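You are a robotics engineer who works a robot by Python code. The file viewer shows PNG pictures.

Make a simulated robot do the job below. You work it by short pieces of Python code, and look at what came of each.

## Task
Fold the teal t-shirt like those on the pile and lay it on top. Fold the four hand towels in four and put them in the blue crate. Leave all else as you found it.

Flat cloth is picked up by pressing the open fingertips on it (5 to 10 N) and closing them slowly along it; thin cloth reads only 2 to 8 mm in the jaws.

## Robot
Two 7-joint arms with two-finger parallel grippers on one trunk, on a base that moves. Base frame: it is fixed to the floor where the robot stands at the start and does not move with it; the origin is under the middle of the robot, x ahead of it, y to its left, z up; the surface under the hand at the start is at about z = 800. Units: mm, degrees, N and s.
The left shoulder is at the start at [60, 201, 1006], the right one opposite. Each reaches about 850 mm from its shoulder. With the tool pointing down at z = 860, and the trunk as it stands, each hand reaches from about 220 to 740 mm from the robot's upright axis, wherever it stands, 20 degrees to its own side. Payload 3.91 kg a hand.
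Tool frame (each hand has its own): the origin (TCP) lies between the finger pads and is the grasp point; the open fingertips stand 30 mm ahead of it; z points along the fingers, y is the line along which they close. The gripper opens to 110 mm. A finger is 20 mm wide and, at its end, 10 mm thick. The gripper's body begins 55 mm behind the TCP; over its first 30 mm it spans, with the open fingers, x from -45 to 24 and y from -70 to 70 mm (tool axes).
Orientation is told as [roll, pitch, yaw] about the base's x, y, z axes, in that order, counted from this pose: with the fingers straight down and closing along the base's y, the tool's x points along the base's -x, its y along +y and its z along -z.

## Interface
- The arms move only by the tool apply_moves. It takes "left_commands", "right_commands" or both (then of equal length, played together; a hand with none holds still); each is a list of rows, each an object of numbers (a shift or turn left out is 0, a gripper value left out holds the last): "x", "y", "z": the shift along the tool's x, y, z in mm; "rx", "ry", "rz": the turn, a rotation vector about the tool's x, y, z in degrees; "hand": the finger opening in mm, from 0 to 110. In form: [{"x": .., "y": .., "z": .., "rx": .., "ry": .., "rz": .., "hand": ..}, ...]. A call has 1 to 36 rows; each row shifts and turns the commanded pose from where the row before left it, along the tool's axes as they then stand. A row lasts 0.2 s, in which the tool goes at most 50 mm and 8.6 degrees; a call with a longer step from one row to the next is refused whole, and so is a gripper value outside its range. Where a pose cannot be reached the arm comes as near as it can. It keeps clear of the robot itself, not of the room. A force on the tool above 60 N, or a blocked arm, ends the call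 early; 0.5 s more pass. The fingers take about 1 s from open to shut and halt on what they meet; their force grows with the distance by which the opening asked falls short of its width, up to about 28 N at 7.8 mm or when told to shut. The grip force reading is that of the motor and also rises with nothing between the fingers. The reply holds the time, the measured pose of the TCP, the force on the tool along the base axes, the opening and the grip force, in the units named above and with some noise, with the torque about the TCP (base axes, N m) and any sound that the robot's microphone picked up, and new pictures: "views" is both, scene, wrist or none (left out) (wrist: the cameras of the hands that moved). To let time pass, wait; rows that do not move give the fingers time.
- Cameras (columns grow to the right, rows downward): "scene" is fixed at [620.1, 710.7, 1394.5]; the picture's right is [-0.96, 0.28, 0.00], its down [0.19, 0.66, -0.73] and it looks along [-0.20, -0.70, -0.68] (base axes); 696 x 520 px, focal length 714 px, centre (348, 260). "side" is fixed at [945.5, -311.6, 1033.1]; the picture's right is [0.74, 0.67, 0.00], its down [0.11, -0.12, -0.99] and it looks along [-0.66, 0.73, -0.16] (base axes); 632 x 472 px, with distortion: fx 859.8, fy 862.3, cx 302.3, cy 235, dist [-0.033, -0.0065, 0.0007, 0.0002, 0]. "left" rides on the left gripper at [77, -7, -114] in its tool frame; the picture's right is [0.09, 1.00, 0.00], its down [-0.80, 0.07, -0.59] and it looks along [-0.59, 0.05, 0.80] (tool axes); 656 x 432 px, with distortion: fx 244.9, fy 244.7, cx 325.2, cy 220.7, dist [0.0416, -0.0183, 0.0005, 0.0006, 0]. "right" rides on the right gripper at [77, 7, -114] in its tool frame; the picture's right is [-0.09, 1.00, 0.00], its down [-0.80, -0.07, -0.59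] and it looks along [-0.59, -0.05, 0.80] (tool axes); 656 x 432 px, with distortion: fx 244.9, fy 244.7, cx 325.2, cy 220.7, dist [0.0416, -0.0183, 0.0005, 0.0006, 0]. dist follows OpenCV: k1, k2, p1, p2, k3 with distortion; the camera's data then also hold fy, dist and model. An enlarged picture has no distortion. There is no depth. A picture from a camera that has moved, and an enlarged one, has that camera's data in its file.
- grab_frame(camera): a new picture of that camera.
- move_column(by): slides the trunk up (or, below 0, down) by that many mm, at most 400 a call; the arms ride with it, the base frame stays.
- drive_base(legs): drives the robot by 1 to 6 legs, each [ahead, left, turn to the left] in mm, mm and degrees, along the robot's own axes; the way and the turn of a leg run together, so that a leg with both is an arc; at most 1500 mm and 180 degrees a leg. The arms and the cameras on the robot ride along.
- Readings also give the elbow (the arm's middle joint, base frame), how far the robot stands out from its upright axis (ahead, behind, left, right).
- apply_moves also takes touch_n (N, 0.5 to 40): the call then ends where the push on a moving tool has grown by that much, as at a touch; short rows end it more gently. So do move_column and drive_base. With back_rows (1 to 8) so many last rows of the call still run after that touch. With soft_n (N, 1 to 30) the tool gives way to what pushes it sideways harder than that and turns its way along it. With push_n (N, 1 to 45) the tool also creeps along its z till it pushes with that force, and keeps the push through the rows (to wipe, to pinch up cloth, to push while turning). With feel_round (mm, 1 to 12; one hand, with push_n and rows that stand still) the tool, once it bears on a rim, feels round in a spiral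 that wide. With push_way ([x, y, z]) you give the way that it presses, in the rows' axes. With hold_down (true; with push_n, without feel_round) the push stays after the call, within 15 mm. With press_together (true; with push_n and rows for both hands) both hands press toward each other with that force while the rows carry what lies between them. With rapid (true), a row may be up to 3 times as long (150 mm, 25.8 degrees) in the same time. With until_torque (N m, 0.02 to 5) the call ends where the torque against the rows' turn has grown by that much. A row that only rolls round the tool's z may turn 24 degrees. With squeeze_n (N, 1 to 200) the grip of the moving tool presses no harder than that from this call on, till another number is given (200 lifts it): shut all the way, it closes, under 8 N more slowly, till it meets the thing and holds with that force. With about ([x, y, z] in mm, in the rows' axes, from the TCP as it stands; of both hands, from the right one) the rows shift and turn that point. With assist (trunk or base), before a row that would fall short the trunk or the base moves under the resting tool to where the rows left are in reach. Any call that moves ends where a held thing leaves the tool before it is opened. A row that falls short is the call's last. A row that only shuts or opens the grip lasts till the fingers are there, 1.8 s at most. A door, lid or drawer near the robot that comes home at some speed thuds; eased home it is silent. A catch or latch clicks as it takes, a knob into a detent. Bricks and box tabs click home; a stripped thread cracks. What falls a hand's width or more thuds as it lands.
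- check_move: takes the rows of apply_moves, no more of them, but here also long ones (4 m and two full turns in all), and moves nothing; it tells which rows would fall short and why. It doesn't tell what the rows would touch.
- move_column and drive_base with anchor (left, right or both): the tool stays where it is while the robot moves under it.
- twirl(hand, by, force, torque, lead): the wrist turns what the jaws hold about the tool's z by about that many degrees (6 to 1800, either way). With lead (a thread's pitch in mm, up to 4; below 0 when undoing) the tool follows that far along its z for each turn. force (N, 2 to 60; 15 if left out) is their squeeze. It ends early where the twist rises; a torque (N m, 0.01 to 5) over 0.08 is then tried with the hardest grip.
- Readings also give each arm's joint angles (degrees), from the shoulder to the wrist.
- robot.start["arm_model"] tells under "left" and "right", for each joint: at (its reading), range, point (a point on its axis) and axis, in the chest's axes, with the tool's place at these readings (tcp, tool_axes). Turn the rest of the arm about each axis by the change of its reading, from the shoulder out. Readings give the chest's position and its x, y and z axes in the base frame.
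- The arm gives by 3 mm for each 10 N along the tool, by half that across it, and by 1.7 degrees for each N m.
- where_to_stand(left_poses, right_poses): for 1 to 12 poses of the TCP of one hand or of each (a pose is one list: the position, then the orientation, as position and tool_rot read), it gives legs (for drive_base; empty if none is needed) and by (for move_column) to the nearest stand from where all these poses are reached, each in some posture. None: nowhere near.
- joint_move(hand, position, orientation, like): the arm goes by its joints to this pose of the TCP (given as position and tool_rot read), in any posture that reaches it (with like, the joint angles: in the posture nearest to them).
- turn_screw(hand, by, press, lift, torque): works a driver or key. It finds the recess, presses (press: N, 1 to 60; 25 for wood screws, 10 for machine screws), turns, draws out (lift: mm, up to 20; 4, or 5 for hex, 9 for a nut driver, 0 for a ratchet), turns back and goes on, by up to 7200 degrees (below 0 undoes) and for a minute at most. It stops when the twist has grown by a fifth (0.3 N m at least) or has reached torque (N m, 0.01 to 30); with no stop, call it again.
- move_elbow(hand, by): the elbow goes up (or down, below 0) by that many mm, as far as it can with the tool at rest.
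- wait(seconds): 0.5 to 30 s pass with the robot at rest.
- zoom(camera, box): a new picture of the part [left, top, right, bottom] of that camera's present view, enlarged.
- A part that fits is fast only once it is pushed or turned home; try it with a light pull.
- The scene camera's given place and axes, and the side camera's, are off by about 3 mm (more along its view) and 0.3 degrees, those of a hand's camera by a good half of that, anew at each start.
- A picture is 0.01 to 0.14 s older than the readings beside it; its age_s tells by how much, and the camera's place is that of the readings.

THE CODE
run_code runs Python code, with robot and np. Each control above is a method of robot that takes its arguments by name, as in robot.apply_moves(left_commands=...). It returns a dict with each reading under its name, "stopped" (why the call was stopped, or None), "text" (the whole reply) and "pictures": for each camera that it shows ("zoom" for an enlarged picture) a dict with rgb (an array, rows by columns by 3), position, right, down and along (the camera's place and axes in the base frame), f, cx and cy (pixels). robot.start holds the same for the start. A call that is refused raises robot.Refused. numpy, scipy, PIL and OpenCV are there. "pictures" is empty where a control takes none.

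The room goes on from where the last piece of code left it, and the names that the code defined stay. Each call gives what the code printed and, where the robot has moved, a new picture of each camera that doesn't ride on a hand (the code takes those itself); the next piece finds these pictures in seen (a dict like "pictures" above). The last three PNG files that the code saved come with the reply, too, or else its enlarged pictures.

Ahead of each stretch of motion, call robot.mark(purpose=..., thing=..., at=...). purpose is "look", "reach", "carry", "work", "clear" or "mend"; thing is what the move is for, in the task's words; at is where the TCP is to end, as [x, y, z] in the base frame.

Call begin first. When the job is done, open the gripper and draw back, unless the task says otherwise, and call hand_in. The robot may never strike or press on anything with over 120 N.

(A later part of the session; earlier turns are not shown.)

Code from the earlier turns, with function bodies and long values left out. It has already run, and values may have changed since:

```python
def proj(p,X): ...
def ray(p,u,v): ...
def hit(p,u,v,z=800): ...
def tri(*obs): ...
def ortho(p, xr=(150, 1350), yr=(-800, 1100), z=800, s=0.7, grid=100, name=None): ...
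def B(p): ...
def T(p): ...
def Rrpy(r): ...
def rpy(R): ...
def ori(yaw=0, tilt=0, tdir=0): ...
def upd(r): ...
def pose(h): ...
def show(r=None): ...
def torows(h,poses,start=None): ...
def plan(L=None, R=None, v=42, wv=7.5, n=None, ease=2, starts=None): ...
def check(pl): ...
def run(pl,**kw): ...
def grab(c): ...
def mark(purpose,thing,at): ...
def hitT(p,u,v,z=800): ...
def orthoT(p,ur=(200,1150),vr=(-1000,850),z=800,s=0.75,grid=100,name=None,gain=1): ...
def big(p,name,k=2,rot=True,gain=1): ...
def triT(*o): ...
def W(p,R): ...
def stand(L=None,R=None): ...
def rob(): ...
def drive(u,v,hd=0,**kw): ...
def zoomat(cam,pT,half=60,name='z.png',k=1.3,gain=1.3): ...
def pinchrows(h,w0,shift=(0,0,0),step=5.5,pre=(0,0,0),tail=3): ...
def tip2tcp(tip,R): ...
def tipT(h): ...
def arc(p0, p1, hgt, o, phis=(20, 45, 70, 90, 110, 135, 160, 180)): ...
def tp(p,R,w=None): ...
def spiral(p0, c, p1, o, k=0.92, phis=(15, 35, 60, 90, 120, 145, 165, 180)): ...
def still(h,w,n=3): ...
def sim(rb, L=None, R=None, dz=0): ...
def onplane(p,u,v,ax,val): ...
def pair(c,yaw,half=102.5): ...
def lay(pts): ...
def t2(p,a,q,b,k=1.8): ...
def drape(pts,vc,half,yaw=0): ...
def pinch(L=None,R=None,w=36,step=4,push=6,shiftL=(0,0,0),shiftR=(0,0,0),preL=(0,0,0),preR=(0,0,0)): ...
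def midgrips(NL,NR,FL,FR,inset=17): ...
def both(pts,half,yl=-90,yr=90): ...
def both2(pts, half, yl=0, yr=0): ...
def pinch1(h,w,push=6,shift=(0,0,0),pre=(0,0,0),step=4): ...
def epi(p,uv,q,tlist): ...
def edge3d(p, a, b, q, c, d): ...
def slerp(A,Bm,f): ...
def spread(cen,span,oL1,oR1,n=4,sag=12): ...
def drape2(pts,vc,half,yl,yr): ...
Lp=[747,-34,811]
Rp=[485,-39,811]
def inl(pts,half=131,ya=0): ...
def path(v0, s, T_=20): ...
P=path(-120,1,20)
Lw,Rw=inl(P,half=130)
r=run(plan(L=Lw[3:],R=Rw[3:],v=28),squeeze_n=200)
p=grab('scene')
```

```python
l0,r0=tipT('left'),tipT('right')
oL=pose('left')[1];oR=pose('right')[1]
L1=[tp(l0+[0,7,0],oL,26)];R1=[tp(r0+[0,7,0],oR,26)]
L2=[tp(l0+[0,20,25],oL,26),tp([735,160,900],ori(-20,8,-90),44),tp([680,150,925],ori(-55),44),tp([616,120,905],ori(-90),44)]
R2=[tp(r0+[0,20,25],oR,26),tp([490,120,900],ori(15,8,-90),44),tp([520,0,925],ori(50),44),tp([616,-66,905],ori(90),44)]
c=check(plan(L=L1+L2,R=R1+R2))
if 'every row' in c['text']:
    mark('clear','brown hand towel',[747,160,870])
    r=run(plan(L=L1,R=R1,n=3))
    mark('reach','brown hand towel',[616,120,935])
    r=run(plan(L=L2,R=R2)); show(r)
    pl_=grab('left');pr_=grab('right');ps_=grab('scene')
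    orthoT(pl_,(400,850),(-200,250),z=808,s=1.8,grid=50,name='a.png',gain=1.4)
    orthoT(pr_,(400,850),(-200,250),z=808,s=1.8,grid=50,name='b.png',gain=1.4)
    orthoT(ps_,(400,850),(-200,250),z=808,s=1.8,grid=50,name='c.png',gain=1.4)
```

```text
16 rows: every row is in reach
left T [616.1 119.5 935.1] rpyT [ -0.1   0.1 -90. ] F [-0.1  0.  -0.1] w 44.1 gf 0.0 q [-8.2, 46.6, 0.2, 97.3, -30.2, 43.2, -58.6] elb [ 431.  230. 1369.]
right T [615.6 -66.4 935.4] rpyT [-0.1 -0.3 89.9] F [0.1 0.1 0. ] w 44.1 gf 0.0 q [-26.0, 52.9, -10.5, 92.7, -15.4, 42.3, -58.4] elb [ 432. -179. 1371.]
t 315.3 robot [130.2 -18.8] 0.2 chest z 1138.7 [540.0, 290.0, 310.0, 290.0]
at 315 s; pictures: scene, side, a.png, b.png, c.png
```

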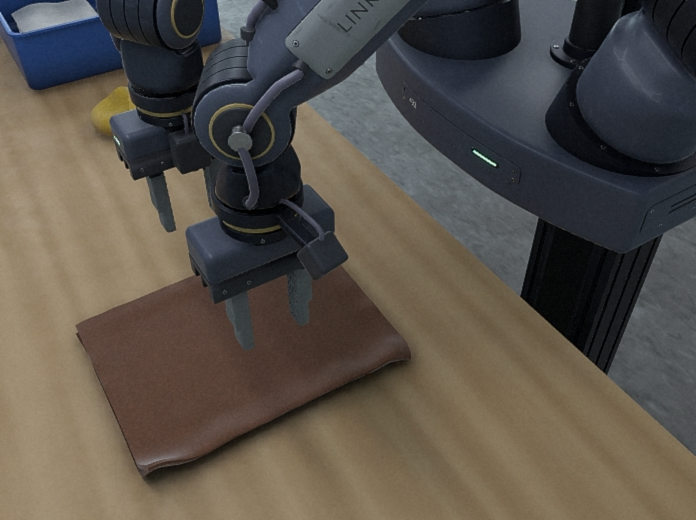

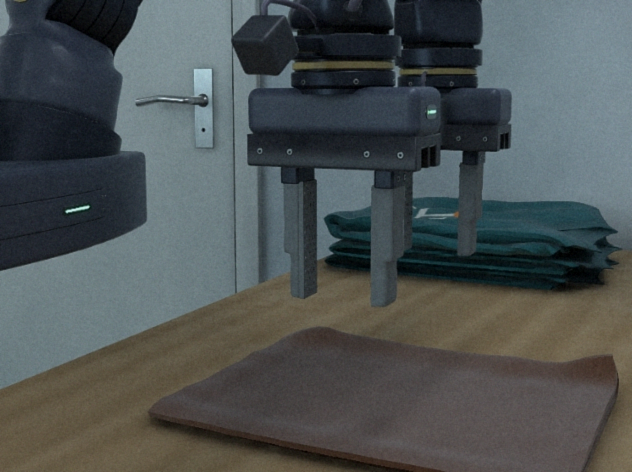

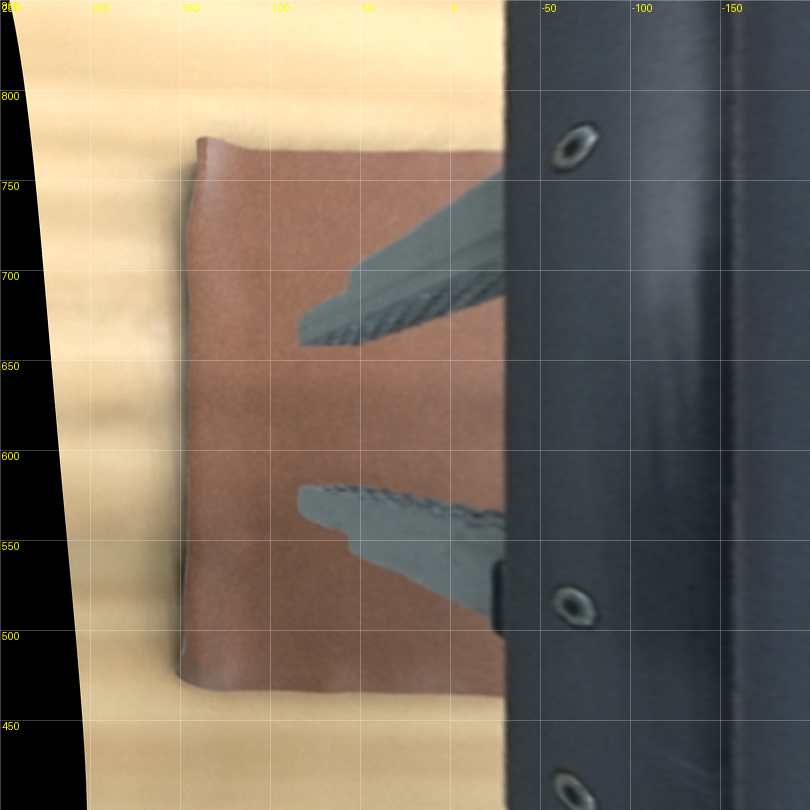

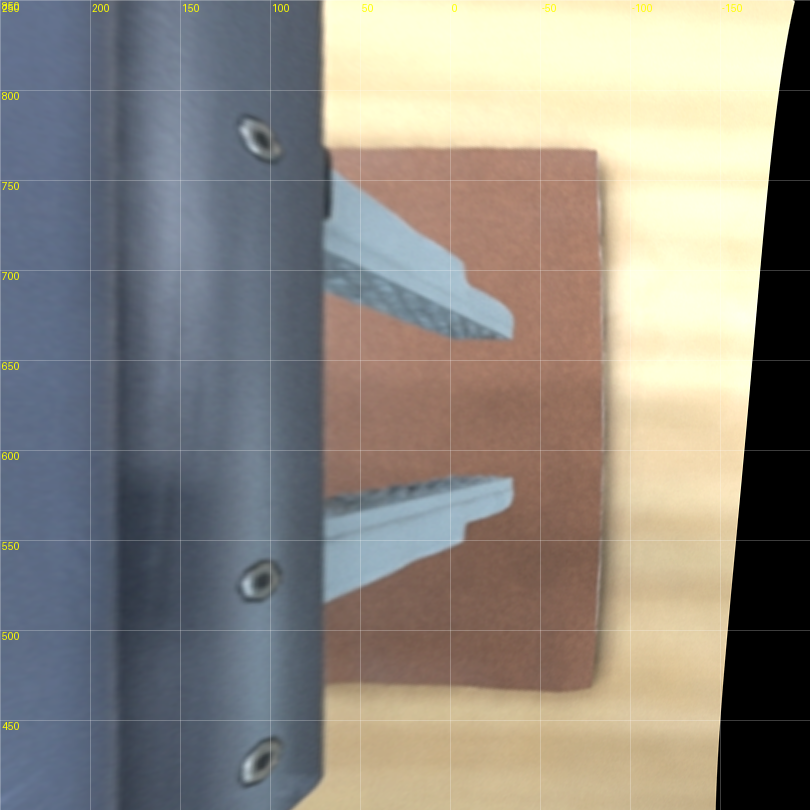

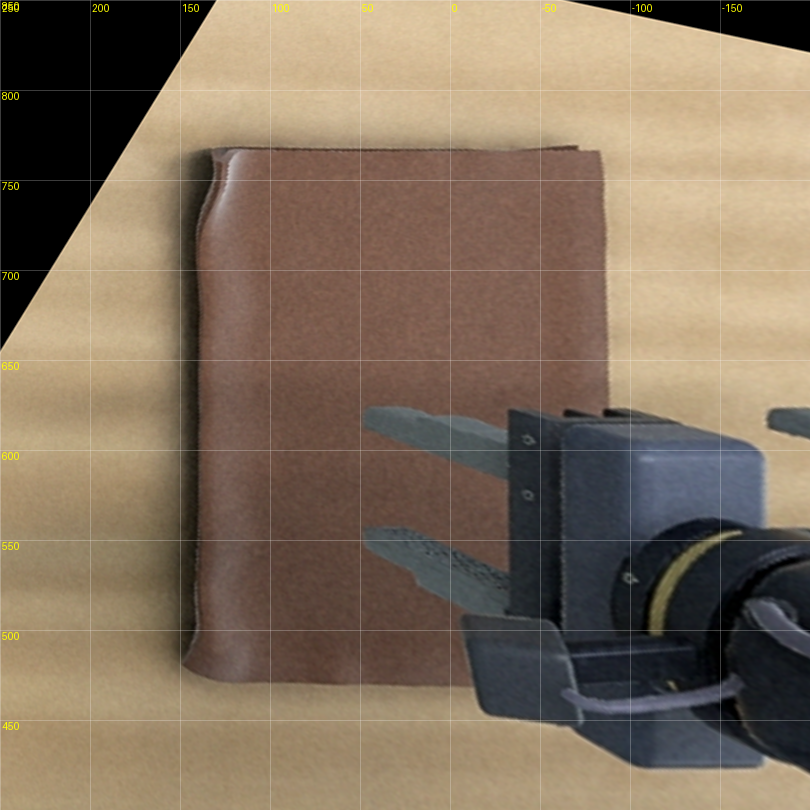

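```python
half=89.5;VC=-755
def cr(pts,vc=VC,half=half,dz=0): return both([([u,vc,z+dz],0,t) for u,z,t in pts],half)
near=[(432,1060,-12),(436,1005,-24),(410,945,-26),(358,945,-24),(370,931,-22),(405,918,-22),(445,882,-22),(478,832,-20)]
Lc,Rc=cr(near)
La,Ra=both([([560,34.5-(-19)+(-680),1080],0,0)],half)
for st in [(100,-680,0),(50,-680,0),(10,-680,0)]:
    print(st); sim(st,La+Lc,Ra+Rc)
```

```text
(100, -680, 0)
20 rows: every row is in reach
(50, -680, 0)
20 rows: every row is in reach
(10, -680, 0)
20 rows: every row is in reach
at 315 s; pictures: scene, side
```

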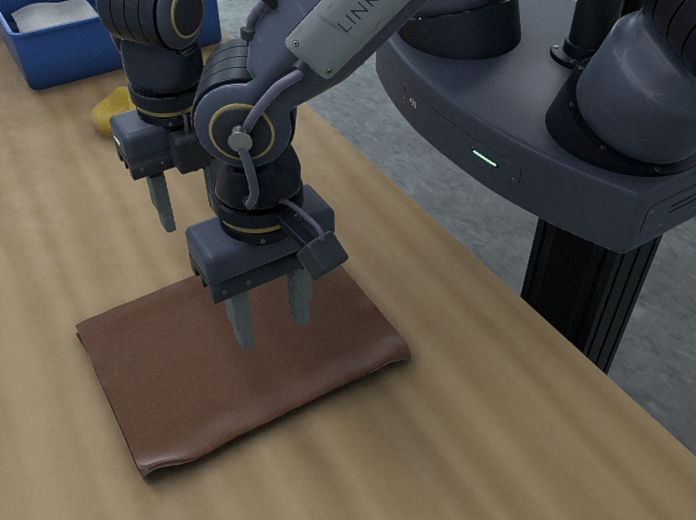

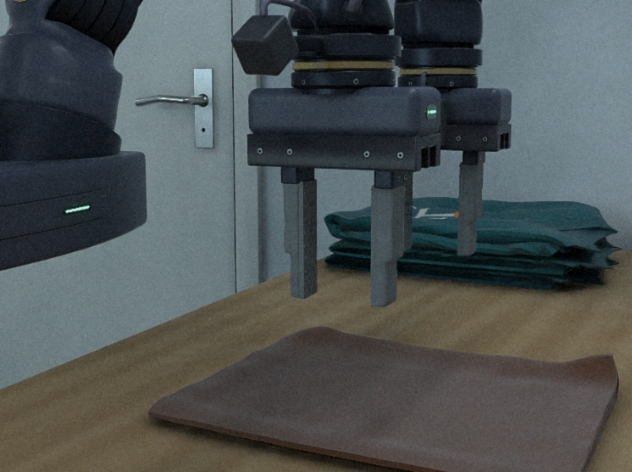

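```python
Lq,Rq=both([([612,34.5,816],0,0)],half)
mark('reach','brown hand towel',[612,124,846])
r=run(plan(L=Lq,R=Rq,v=30))
mark('work','brown hand towel',[612,124,838])
r=pinch(True,True,w=44,push=7,preL=(0,0,-4),preR=(0,0,-4))
```

```text
left T [612.5 123.7 837.3] rpyT [  0.1   0.  -90.2] F [ 1.1 -0.2  7. ] w 7.7 gf 14.9 q [-6.0, 59.4, -3.8, 95.7, -34.3, 30.8, -55.9] elb [ 477.  213. 1311.]
right T [612.3 -54.6 837.1] rpyT [-0.3  0.2 90.1] F [1.2 0.4 7.1] w 7.7 gf 15.3 q [-24.3, 66.7, -11.3, 89.8, -17.0, 31.4, -55.5] elb [ 473. -146. 1309.]
t 325.1 robot [130.2 -18.8] 0.2 chest z 1138.8 [540.0, 290.0, 290.0, 290.0]
at 325 s; pictures: scene, side
```

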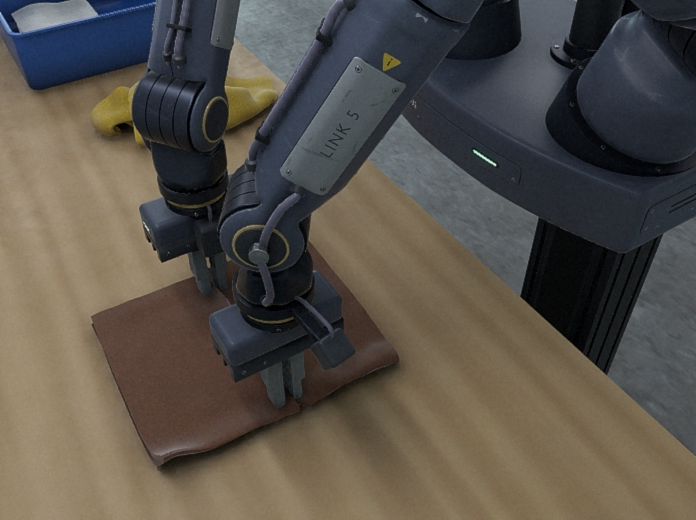

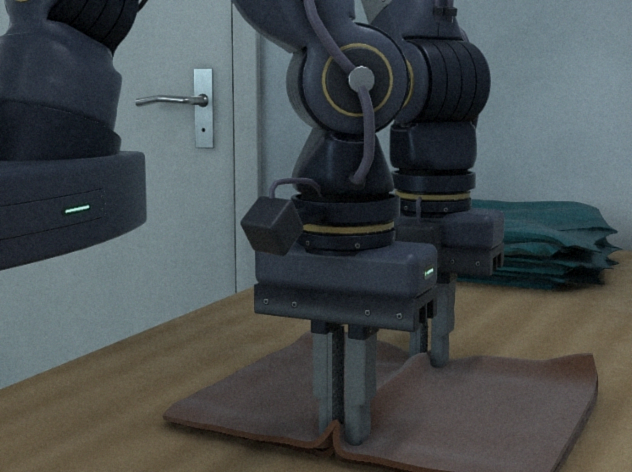

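```python
Lq,Rq=both([([610,30,900],0,0),([570,-30,1030],0,0),([500,-94,1085],0,-6)],half)
mark('work','brown hand towel',[500,-4,1115])
r=run(plan(L=Lq,R=Rq,v=36)); show(r)
```

```text
left T [ 503.3   -5.4 1113. ] rpyT [ -6.2   0.1 -89.6] F [-0.3 -1.  -0.7] w 6.3 gf 11.0 q [-27.5, 29.5, 10.6, 98.9, -18.2, 70.7, -42.4] elb [ 335.  211. 1442.]
right T [ 503.8 -184.9 1113.1] rpyT [ 6.3 -0.1 90.2] F [ 0.3  1.2 -0.2] w 7.3 gf 14.3 q [-23.8, 14.9, -9.5, 108.5, -16.2, 69.0, -66.9] elb [ 270. -300. 1458.]
t 328.1 robot [130.2 -18.7] 0.2 chest z 1138.7 [450.0, 290.0, 300.0, 350.0]
at 328 s; pictures: scene, side
```

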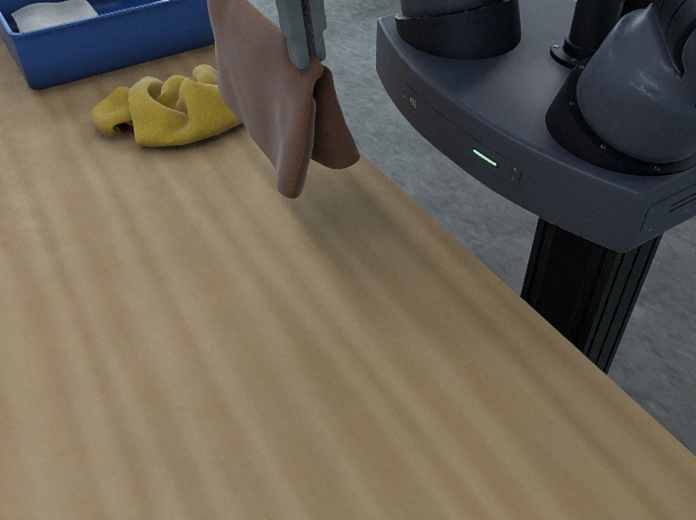

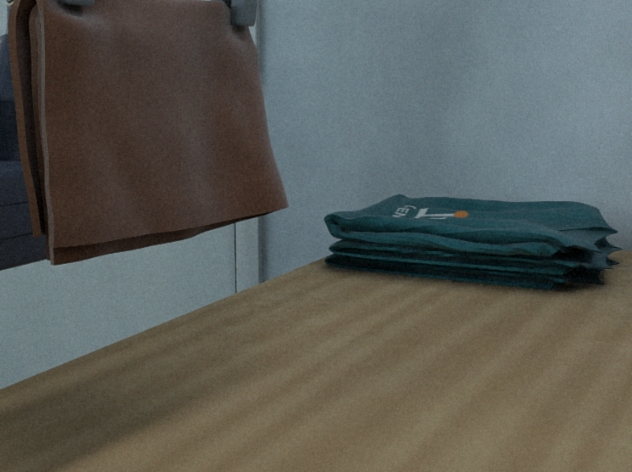

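```python
mark('carry','brown hand towel',[440,-666,1113])
r=drive(70,-680,0); show(r)
pl_=grab('left');pr_=grab('right'); big(pl_,'a.png',1.6,gain=1.3);big(pr_,'b.png',1.6,gain=1.3)
z=zoomat('scene',[480,-700,930],half=130,name='c.png',k=1.5)
```

```text
left T [ 444.  -670.2 1112.7] rpyT [ -6.2   0.1 -89.8] F [-0.1 -0.9 -0.8] w 6.3 gf 11.3 q [-27.5, 29.5, 10.6, 98.9, -18.2, 70.7, -42.5] elb [ 276. -455. 1442.]
right T [ 443.8 -849.8 1113. ] rpyT [ 6.3 -0.1 90. ] F [ 0.3  0.6 -0.2] w 7.3 gf 14.3 q [-23.8, 15.0, -9.5, 108.5, -16.2, 68.9, -66.9] elb [ 210. -965. 1458.]
t 332.0 robot [  70.  -686.3] 0.2 chest z 1138.7 [450.0, 290.0, 300.0, 350.0]
at 333 s; pictures: scene, side, a.png, b.png, c.png
```

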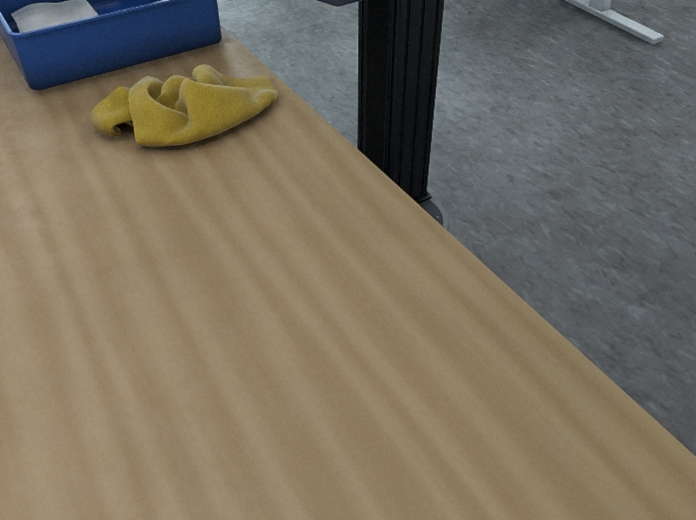

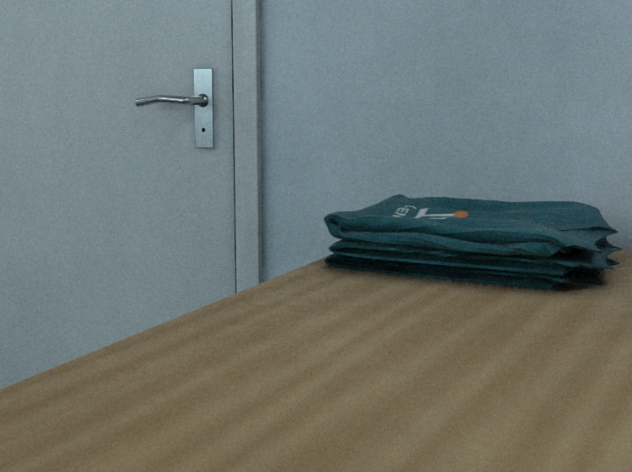

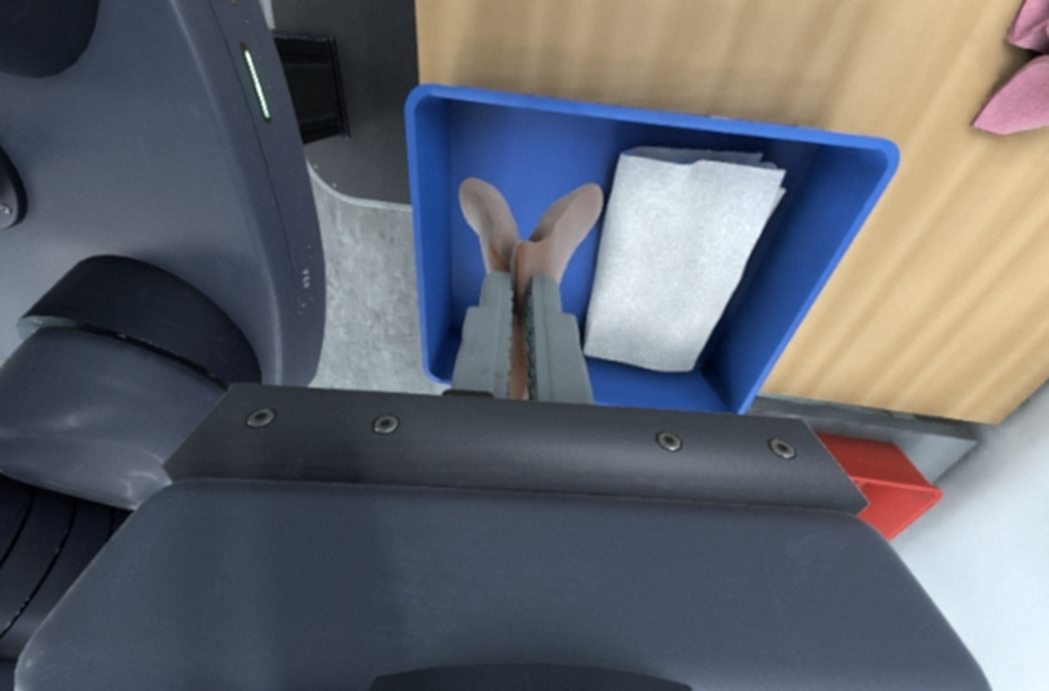

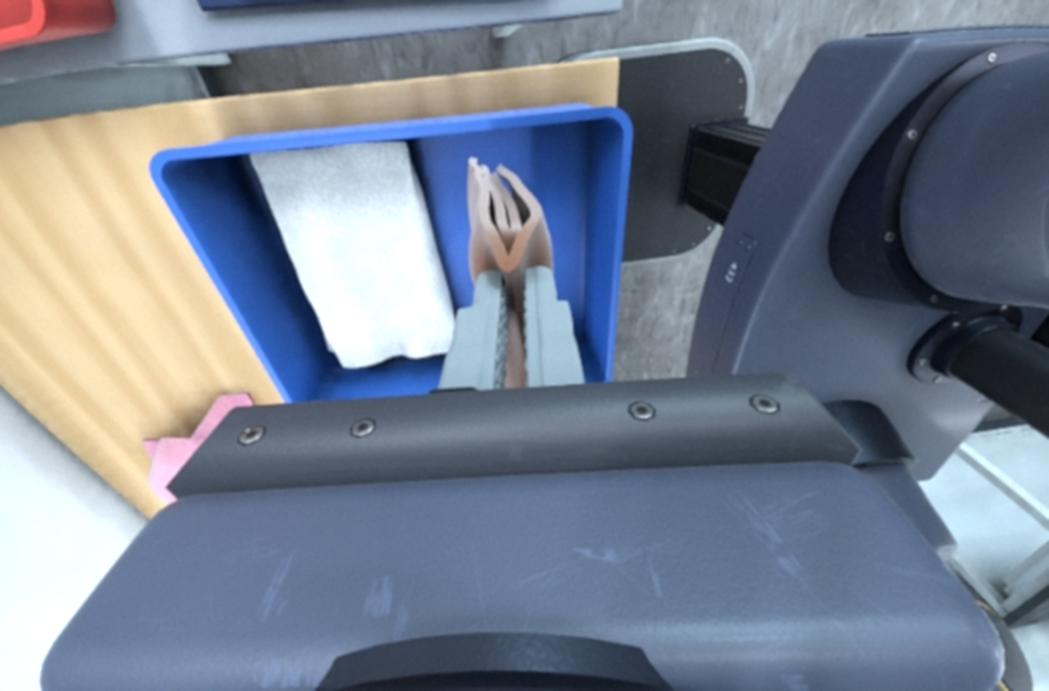

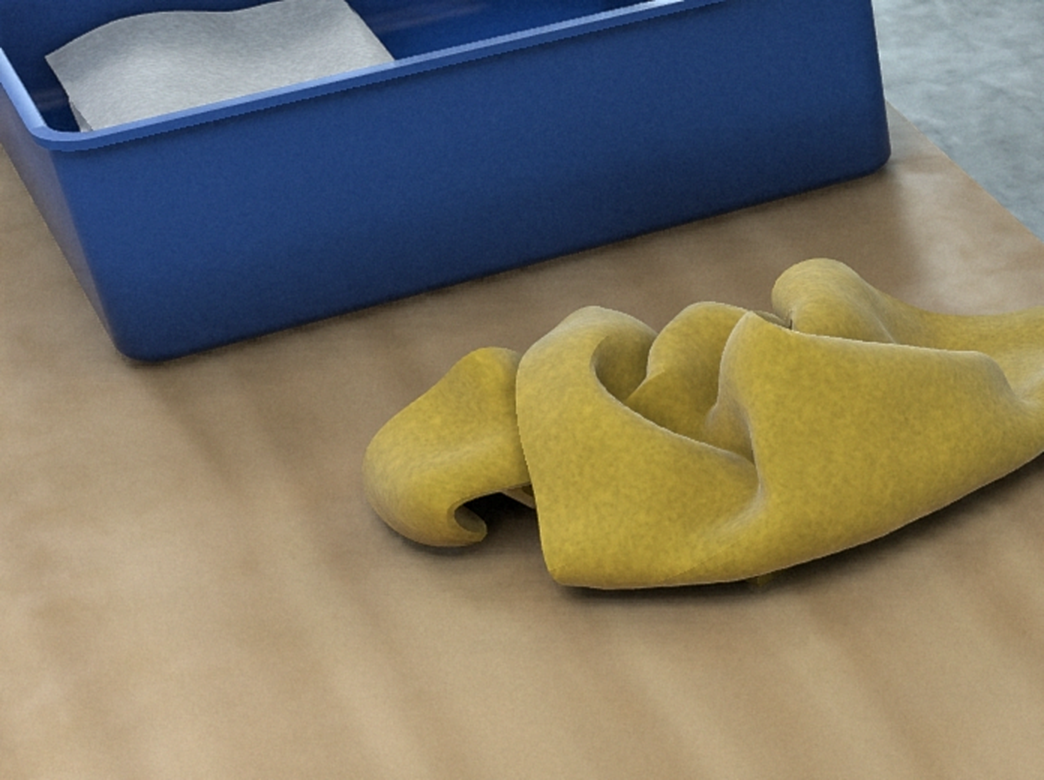

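```python
orthoT(pl_,(300,720),(-950,-570),z=902,s=2,grid=50,name='a.png',gain=1.3)
orthoT(pr_,(300,720),(-950,-570),z=902,s=2,grid=50,name='b.png',gain=1.3)
orthoT(pl_,(300,720),(-950,-570),z=815,s=2,grid=50,name='c.png',gain=1.3)
for n,p,pts in(('L',pl_,[(470,185),(595,190)]),('R',pr_,[(473,160),(502,168)])):
    print(n,[hitT(p,x/1.6,y/1.6,950).round() for x,y in pts])
```

```text
L [array([ 391., -664.,  950.]), array([ 475., -657.,  950.])]
R [array([ 454., -880.,  950.]), array([ 436., -873.,  950.])]
at 333 s; pictures: a.png, b.png, c.png
```

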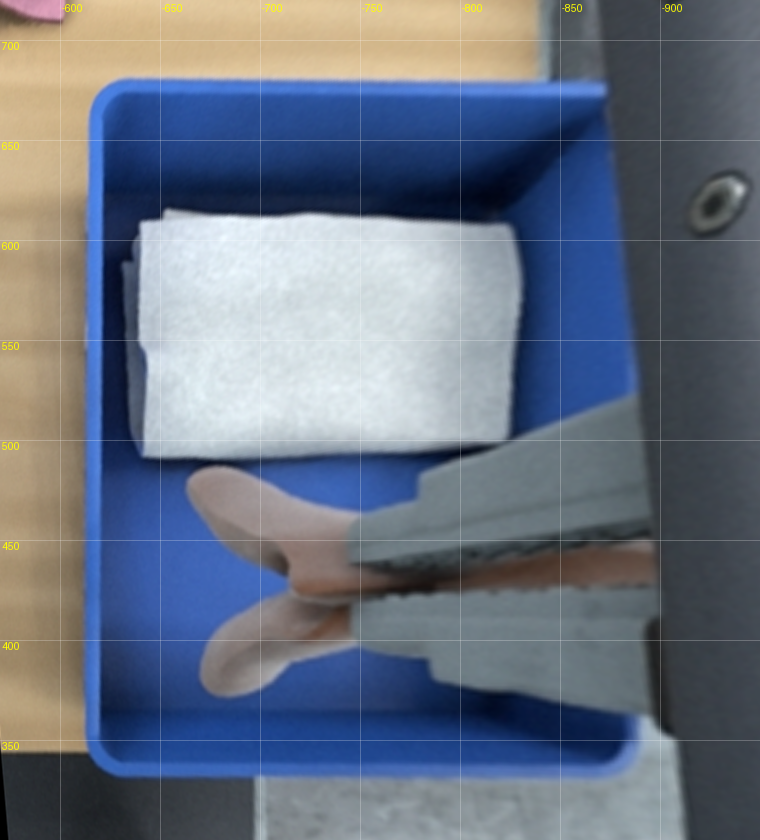

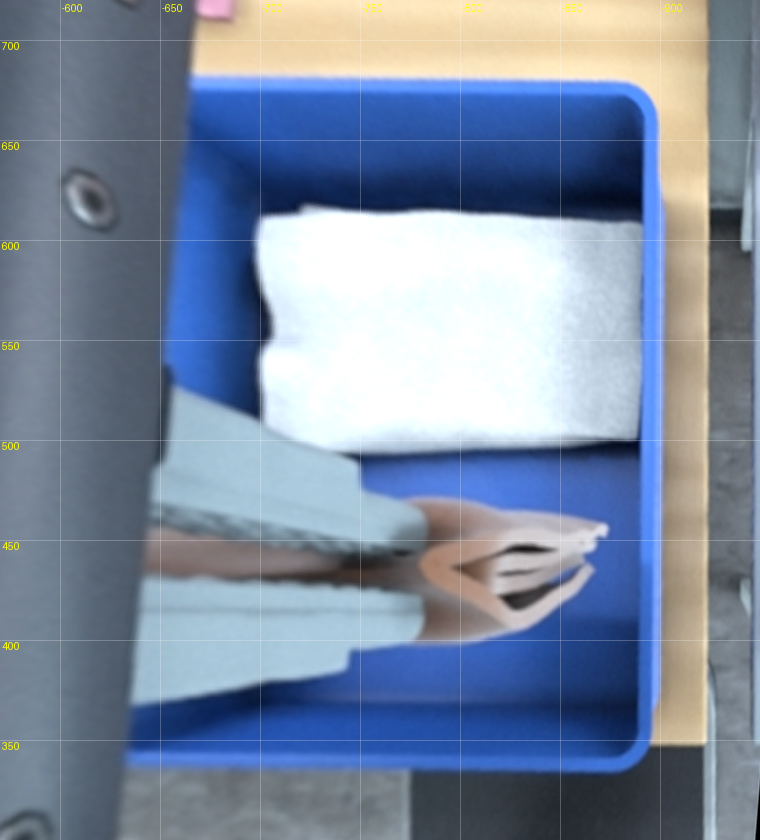

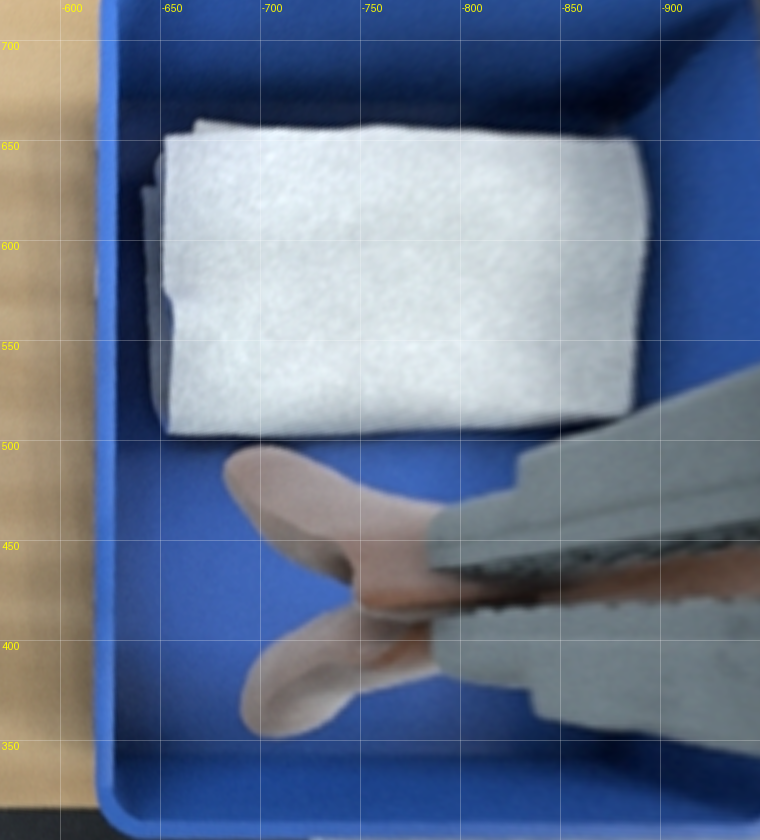

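```python
near=[(436,1055,-14),(436,1005,-24),(408,945,-26),(353,945,-24),(365,931,-22),(400,918,-22),(440,882,-22),(473,832,-20)]
Lc,Rc=cr(near,vc=-751)
pl=plan(L=Lc,R=Rc,v=24); c=check(pl)
if 'every row' in c['text']:
    mark('carry','brown hand towel',[483,-661,860])
    r=run(pl); show(r)
    pl_=grab('left');pr_=grab('right'); big(pl_,'a.png',1.6,gain=1.3);big(pr_,'b.png',1.6,gain=1.3)
```

```text
18 rows: every row is in reach
left T [ 483.4 -661.7  860. ] rpyT [-20.1   0.2 -90.2] F [-0.5 -0.9 -0.9] w 4.9 gf 28.1 q [-15.1, 65.8, 4.7, 88.4, -20.2, 53.7, -52.7] elb [ 427. -511. 1296.]
right T [ 483.2 -840.9  859.5] rpyT [20.1  0.  89.9] F [-0.2  0.9  0.5] w 7.0 gf 12.6 q [-9.2, 57.4, -10.2, 96.9, -12.6, 48.2, -73.9] elb [ 412. -905. 1325.]
t 337.7 robot [  69.9 -686.1] 0.2 chest z 1138.4 [550.0, 290.0, 290.0, 290.0]
at 338 s; pictures: scene, side, a.png, b.png
```

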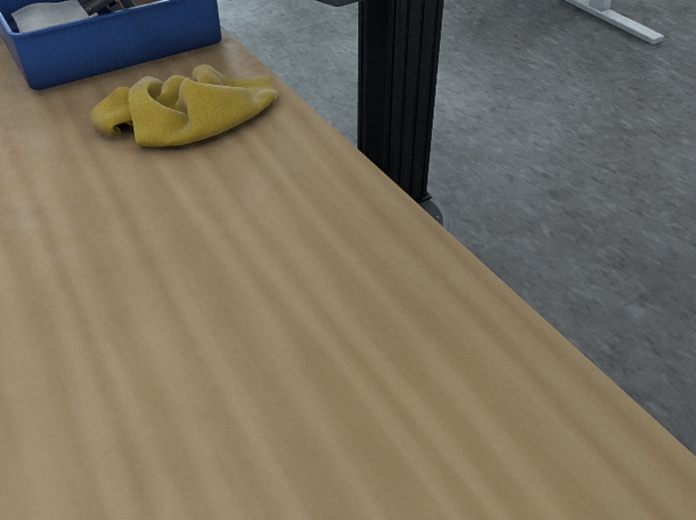

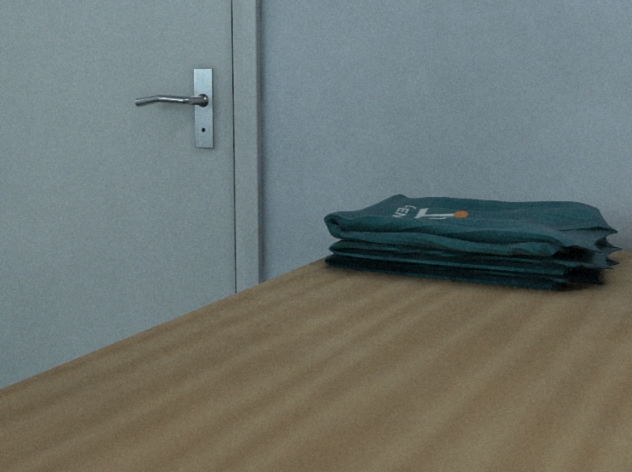

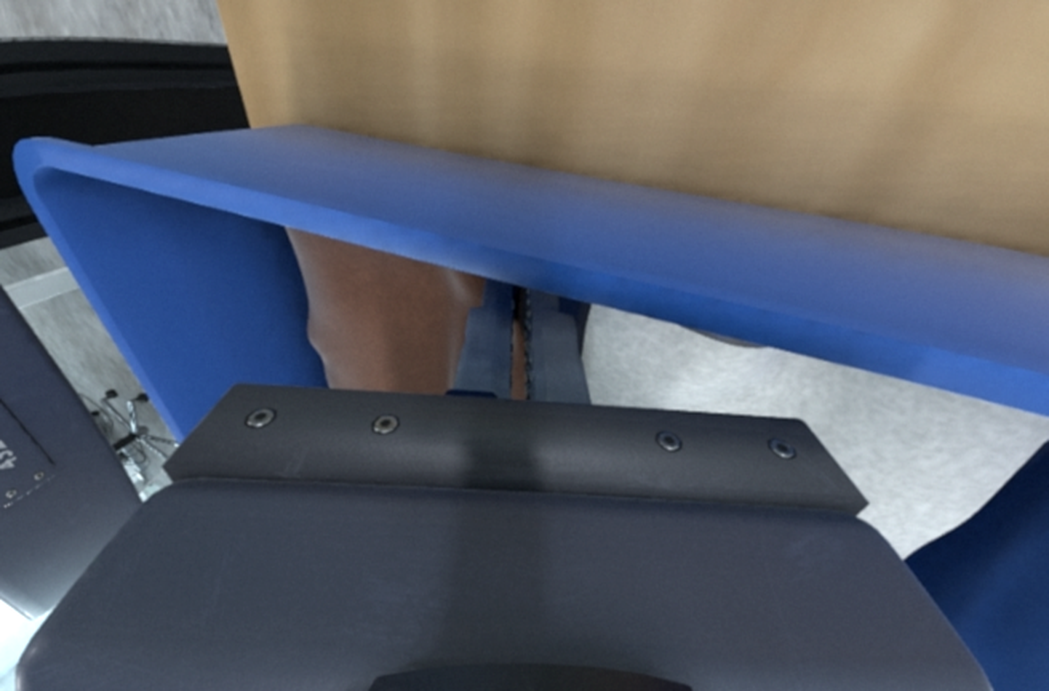

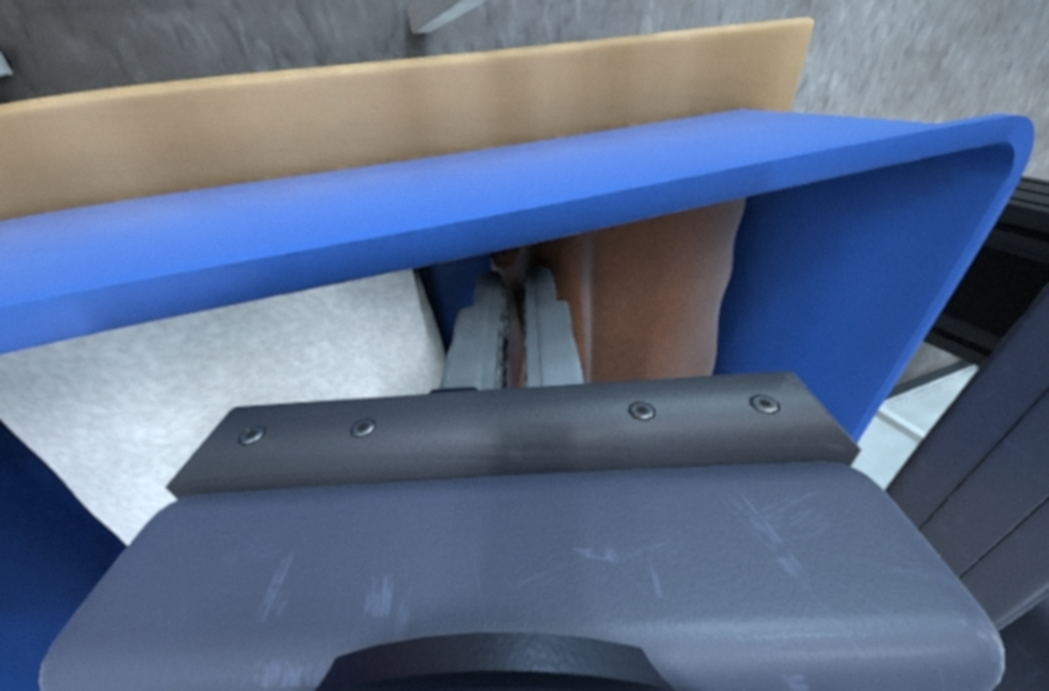

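```python
La,Ra=cr([(480,832,-20)],vc=-751)
La=[(La[0][0],La[0][1],26)];Ra=[(Ra[0][0],Ra[0][1],26)]
mark('clear','brown hand towel',[500,-640,1060])
r=run(plan(L=La,R=Ra,n=3))
Lb,Rb=cr([(492,870,-18),(498,950,-10)],vc=-751)
Lb+=[tp([510,-620,1030],ori(-65),36)];Rb+=[tp([500,-830,1030],ori(70),36)]
r=run(plan(L=Lb,R=Rb,v=36)); show(r)
pl_=grab('left');pr_=grab('right'); big(pl_,'a.png',1.6,gain=1.2);big(pr_,'b.png',1.6,gain=1.2)
orthoT(pl_,(300,720),(-950,-570),z=835,s=2,grid=50,name='c.png',gain=1.3)
```

```text
left T [ 510.2 -619.3 1060.1] rpyT [ -0.3  -0.4 -65.5] F [-0.1 -0.2 -0.3] w 35.7 gf 0.1 q [-25.0, 33.1, -1.0, 99.2, -20.6, 57.7, -28.9] elb [ 296. -459. 1432.]
right T [ 499.1 -829.8 1060.7] rpyT [-0.2 -0.1 70.3] F [ 0.2  0.3 -0.3] w 36.0 gf 0.0 q [-28.2, 25.9, -17.1, 106.1, -15.2, 54.1, -48.2] elb [ 261. -925. 1448.]
t 341.2 robot [  69.9 -686.1] 0.2 chest z 1138.7 [500.0, 290.0, 290.0, 300.0]
at 341 s; pictures: scene, side, a.png, b.png, c.png
```

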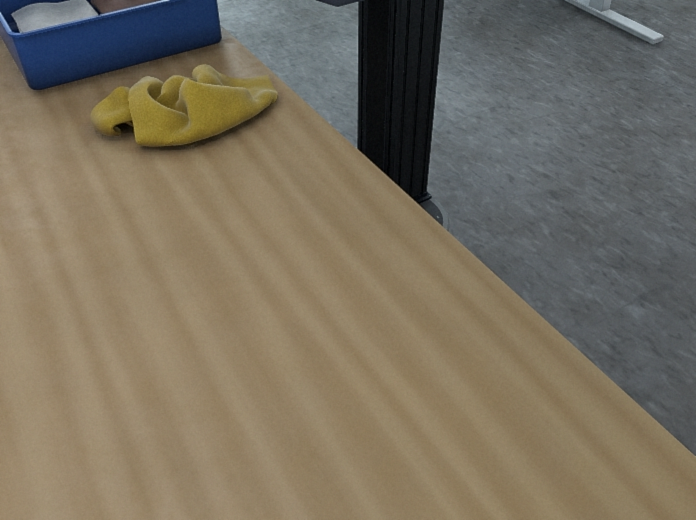

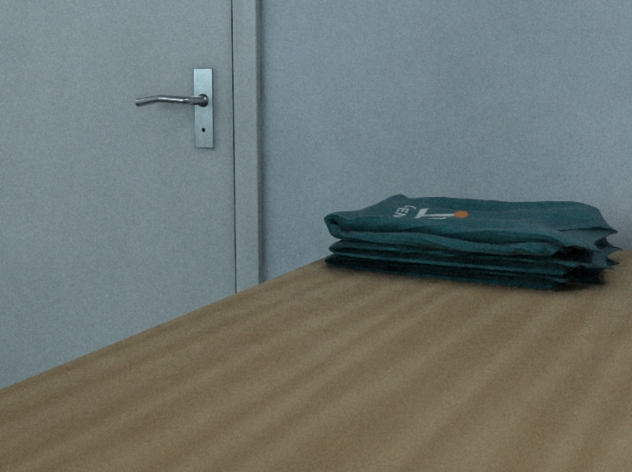

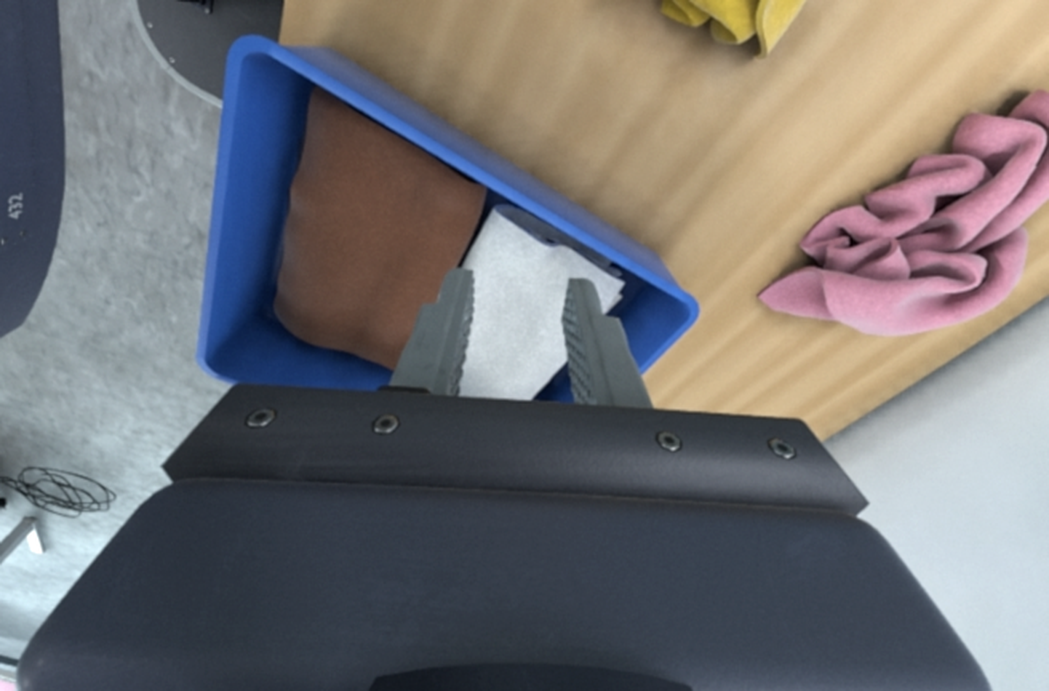

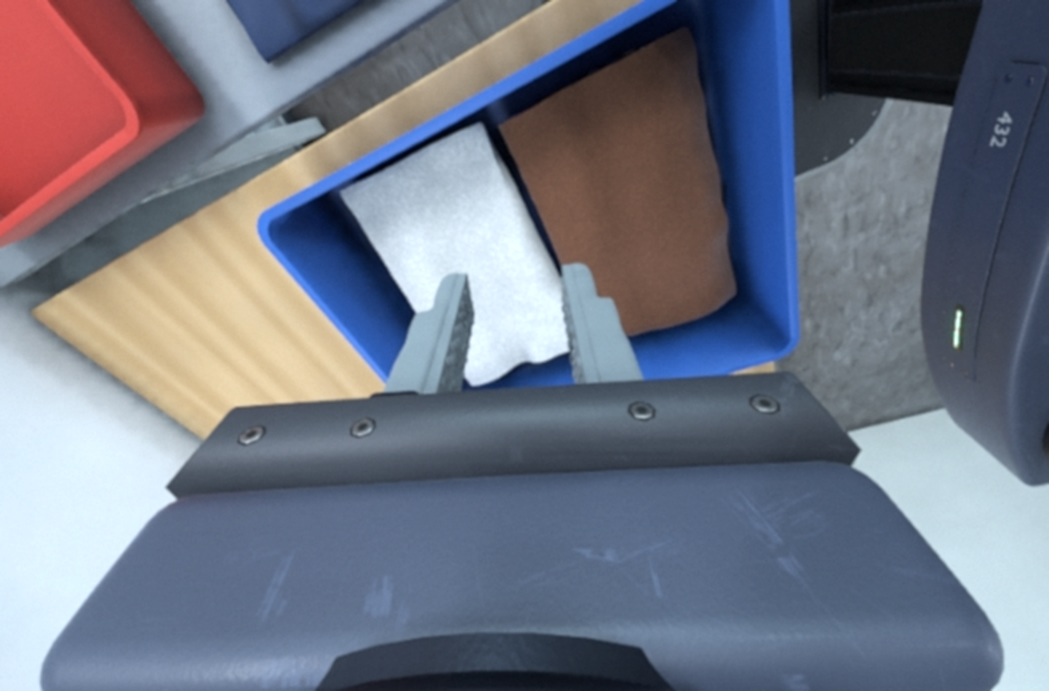

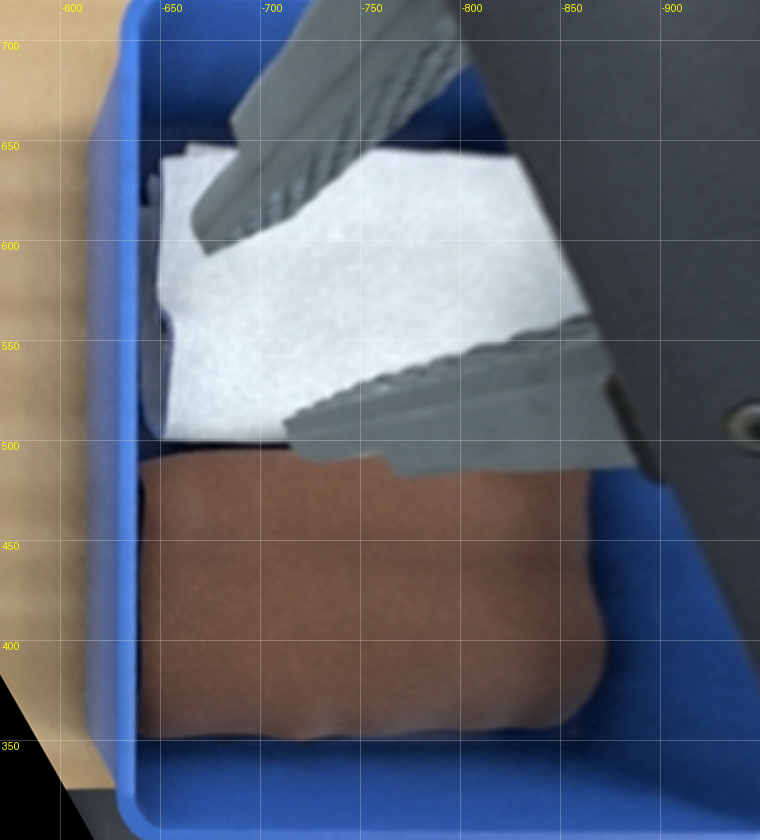

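```python
zb=zoomat('right',[400,-760,830],half=100,name='a.png',k=1.5,gain=1.6)
zpk=zoomat('left',[880,-500,830],half=110,name='b.png',k=1.6,gain=1.1)
zy=zoomat('scene',[480,-420,830],half=105,name='c.png',k=1.8,gain=1.3)
PK1=pl_
```

```text
at 341 s; pictures: a.png, b.png, c.png
```

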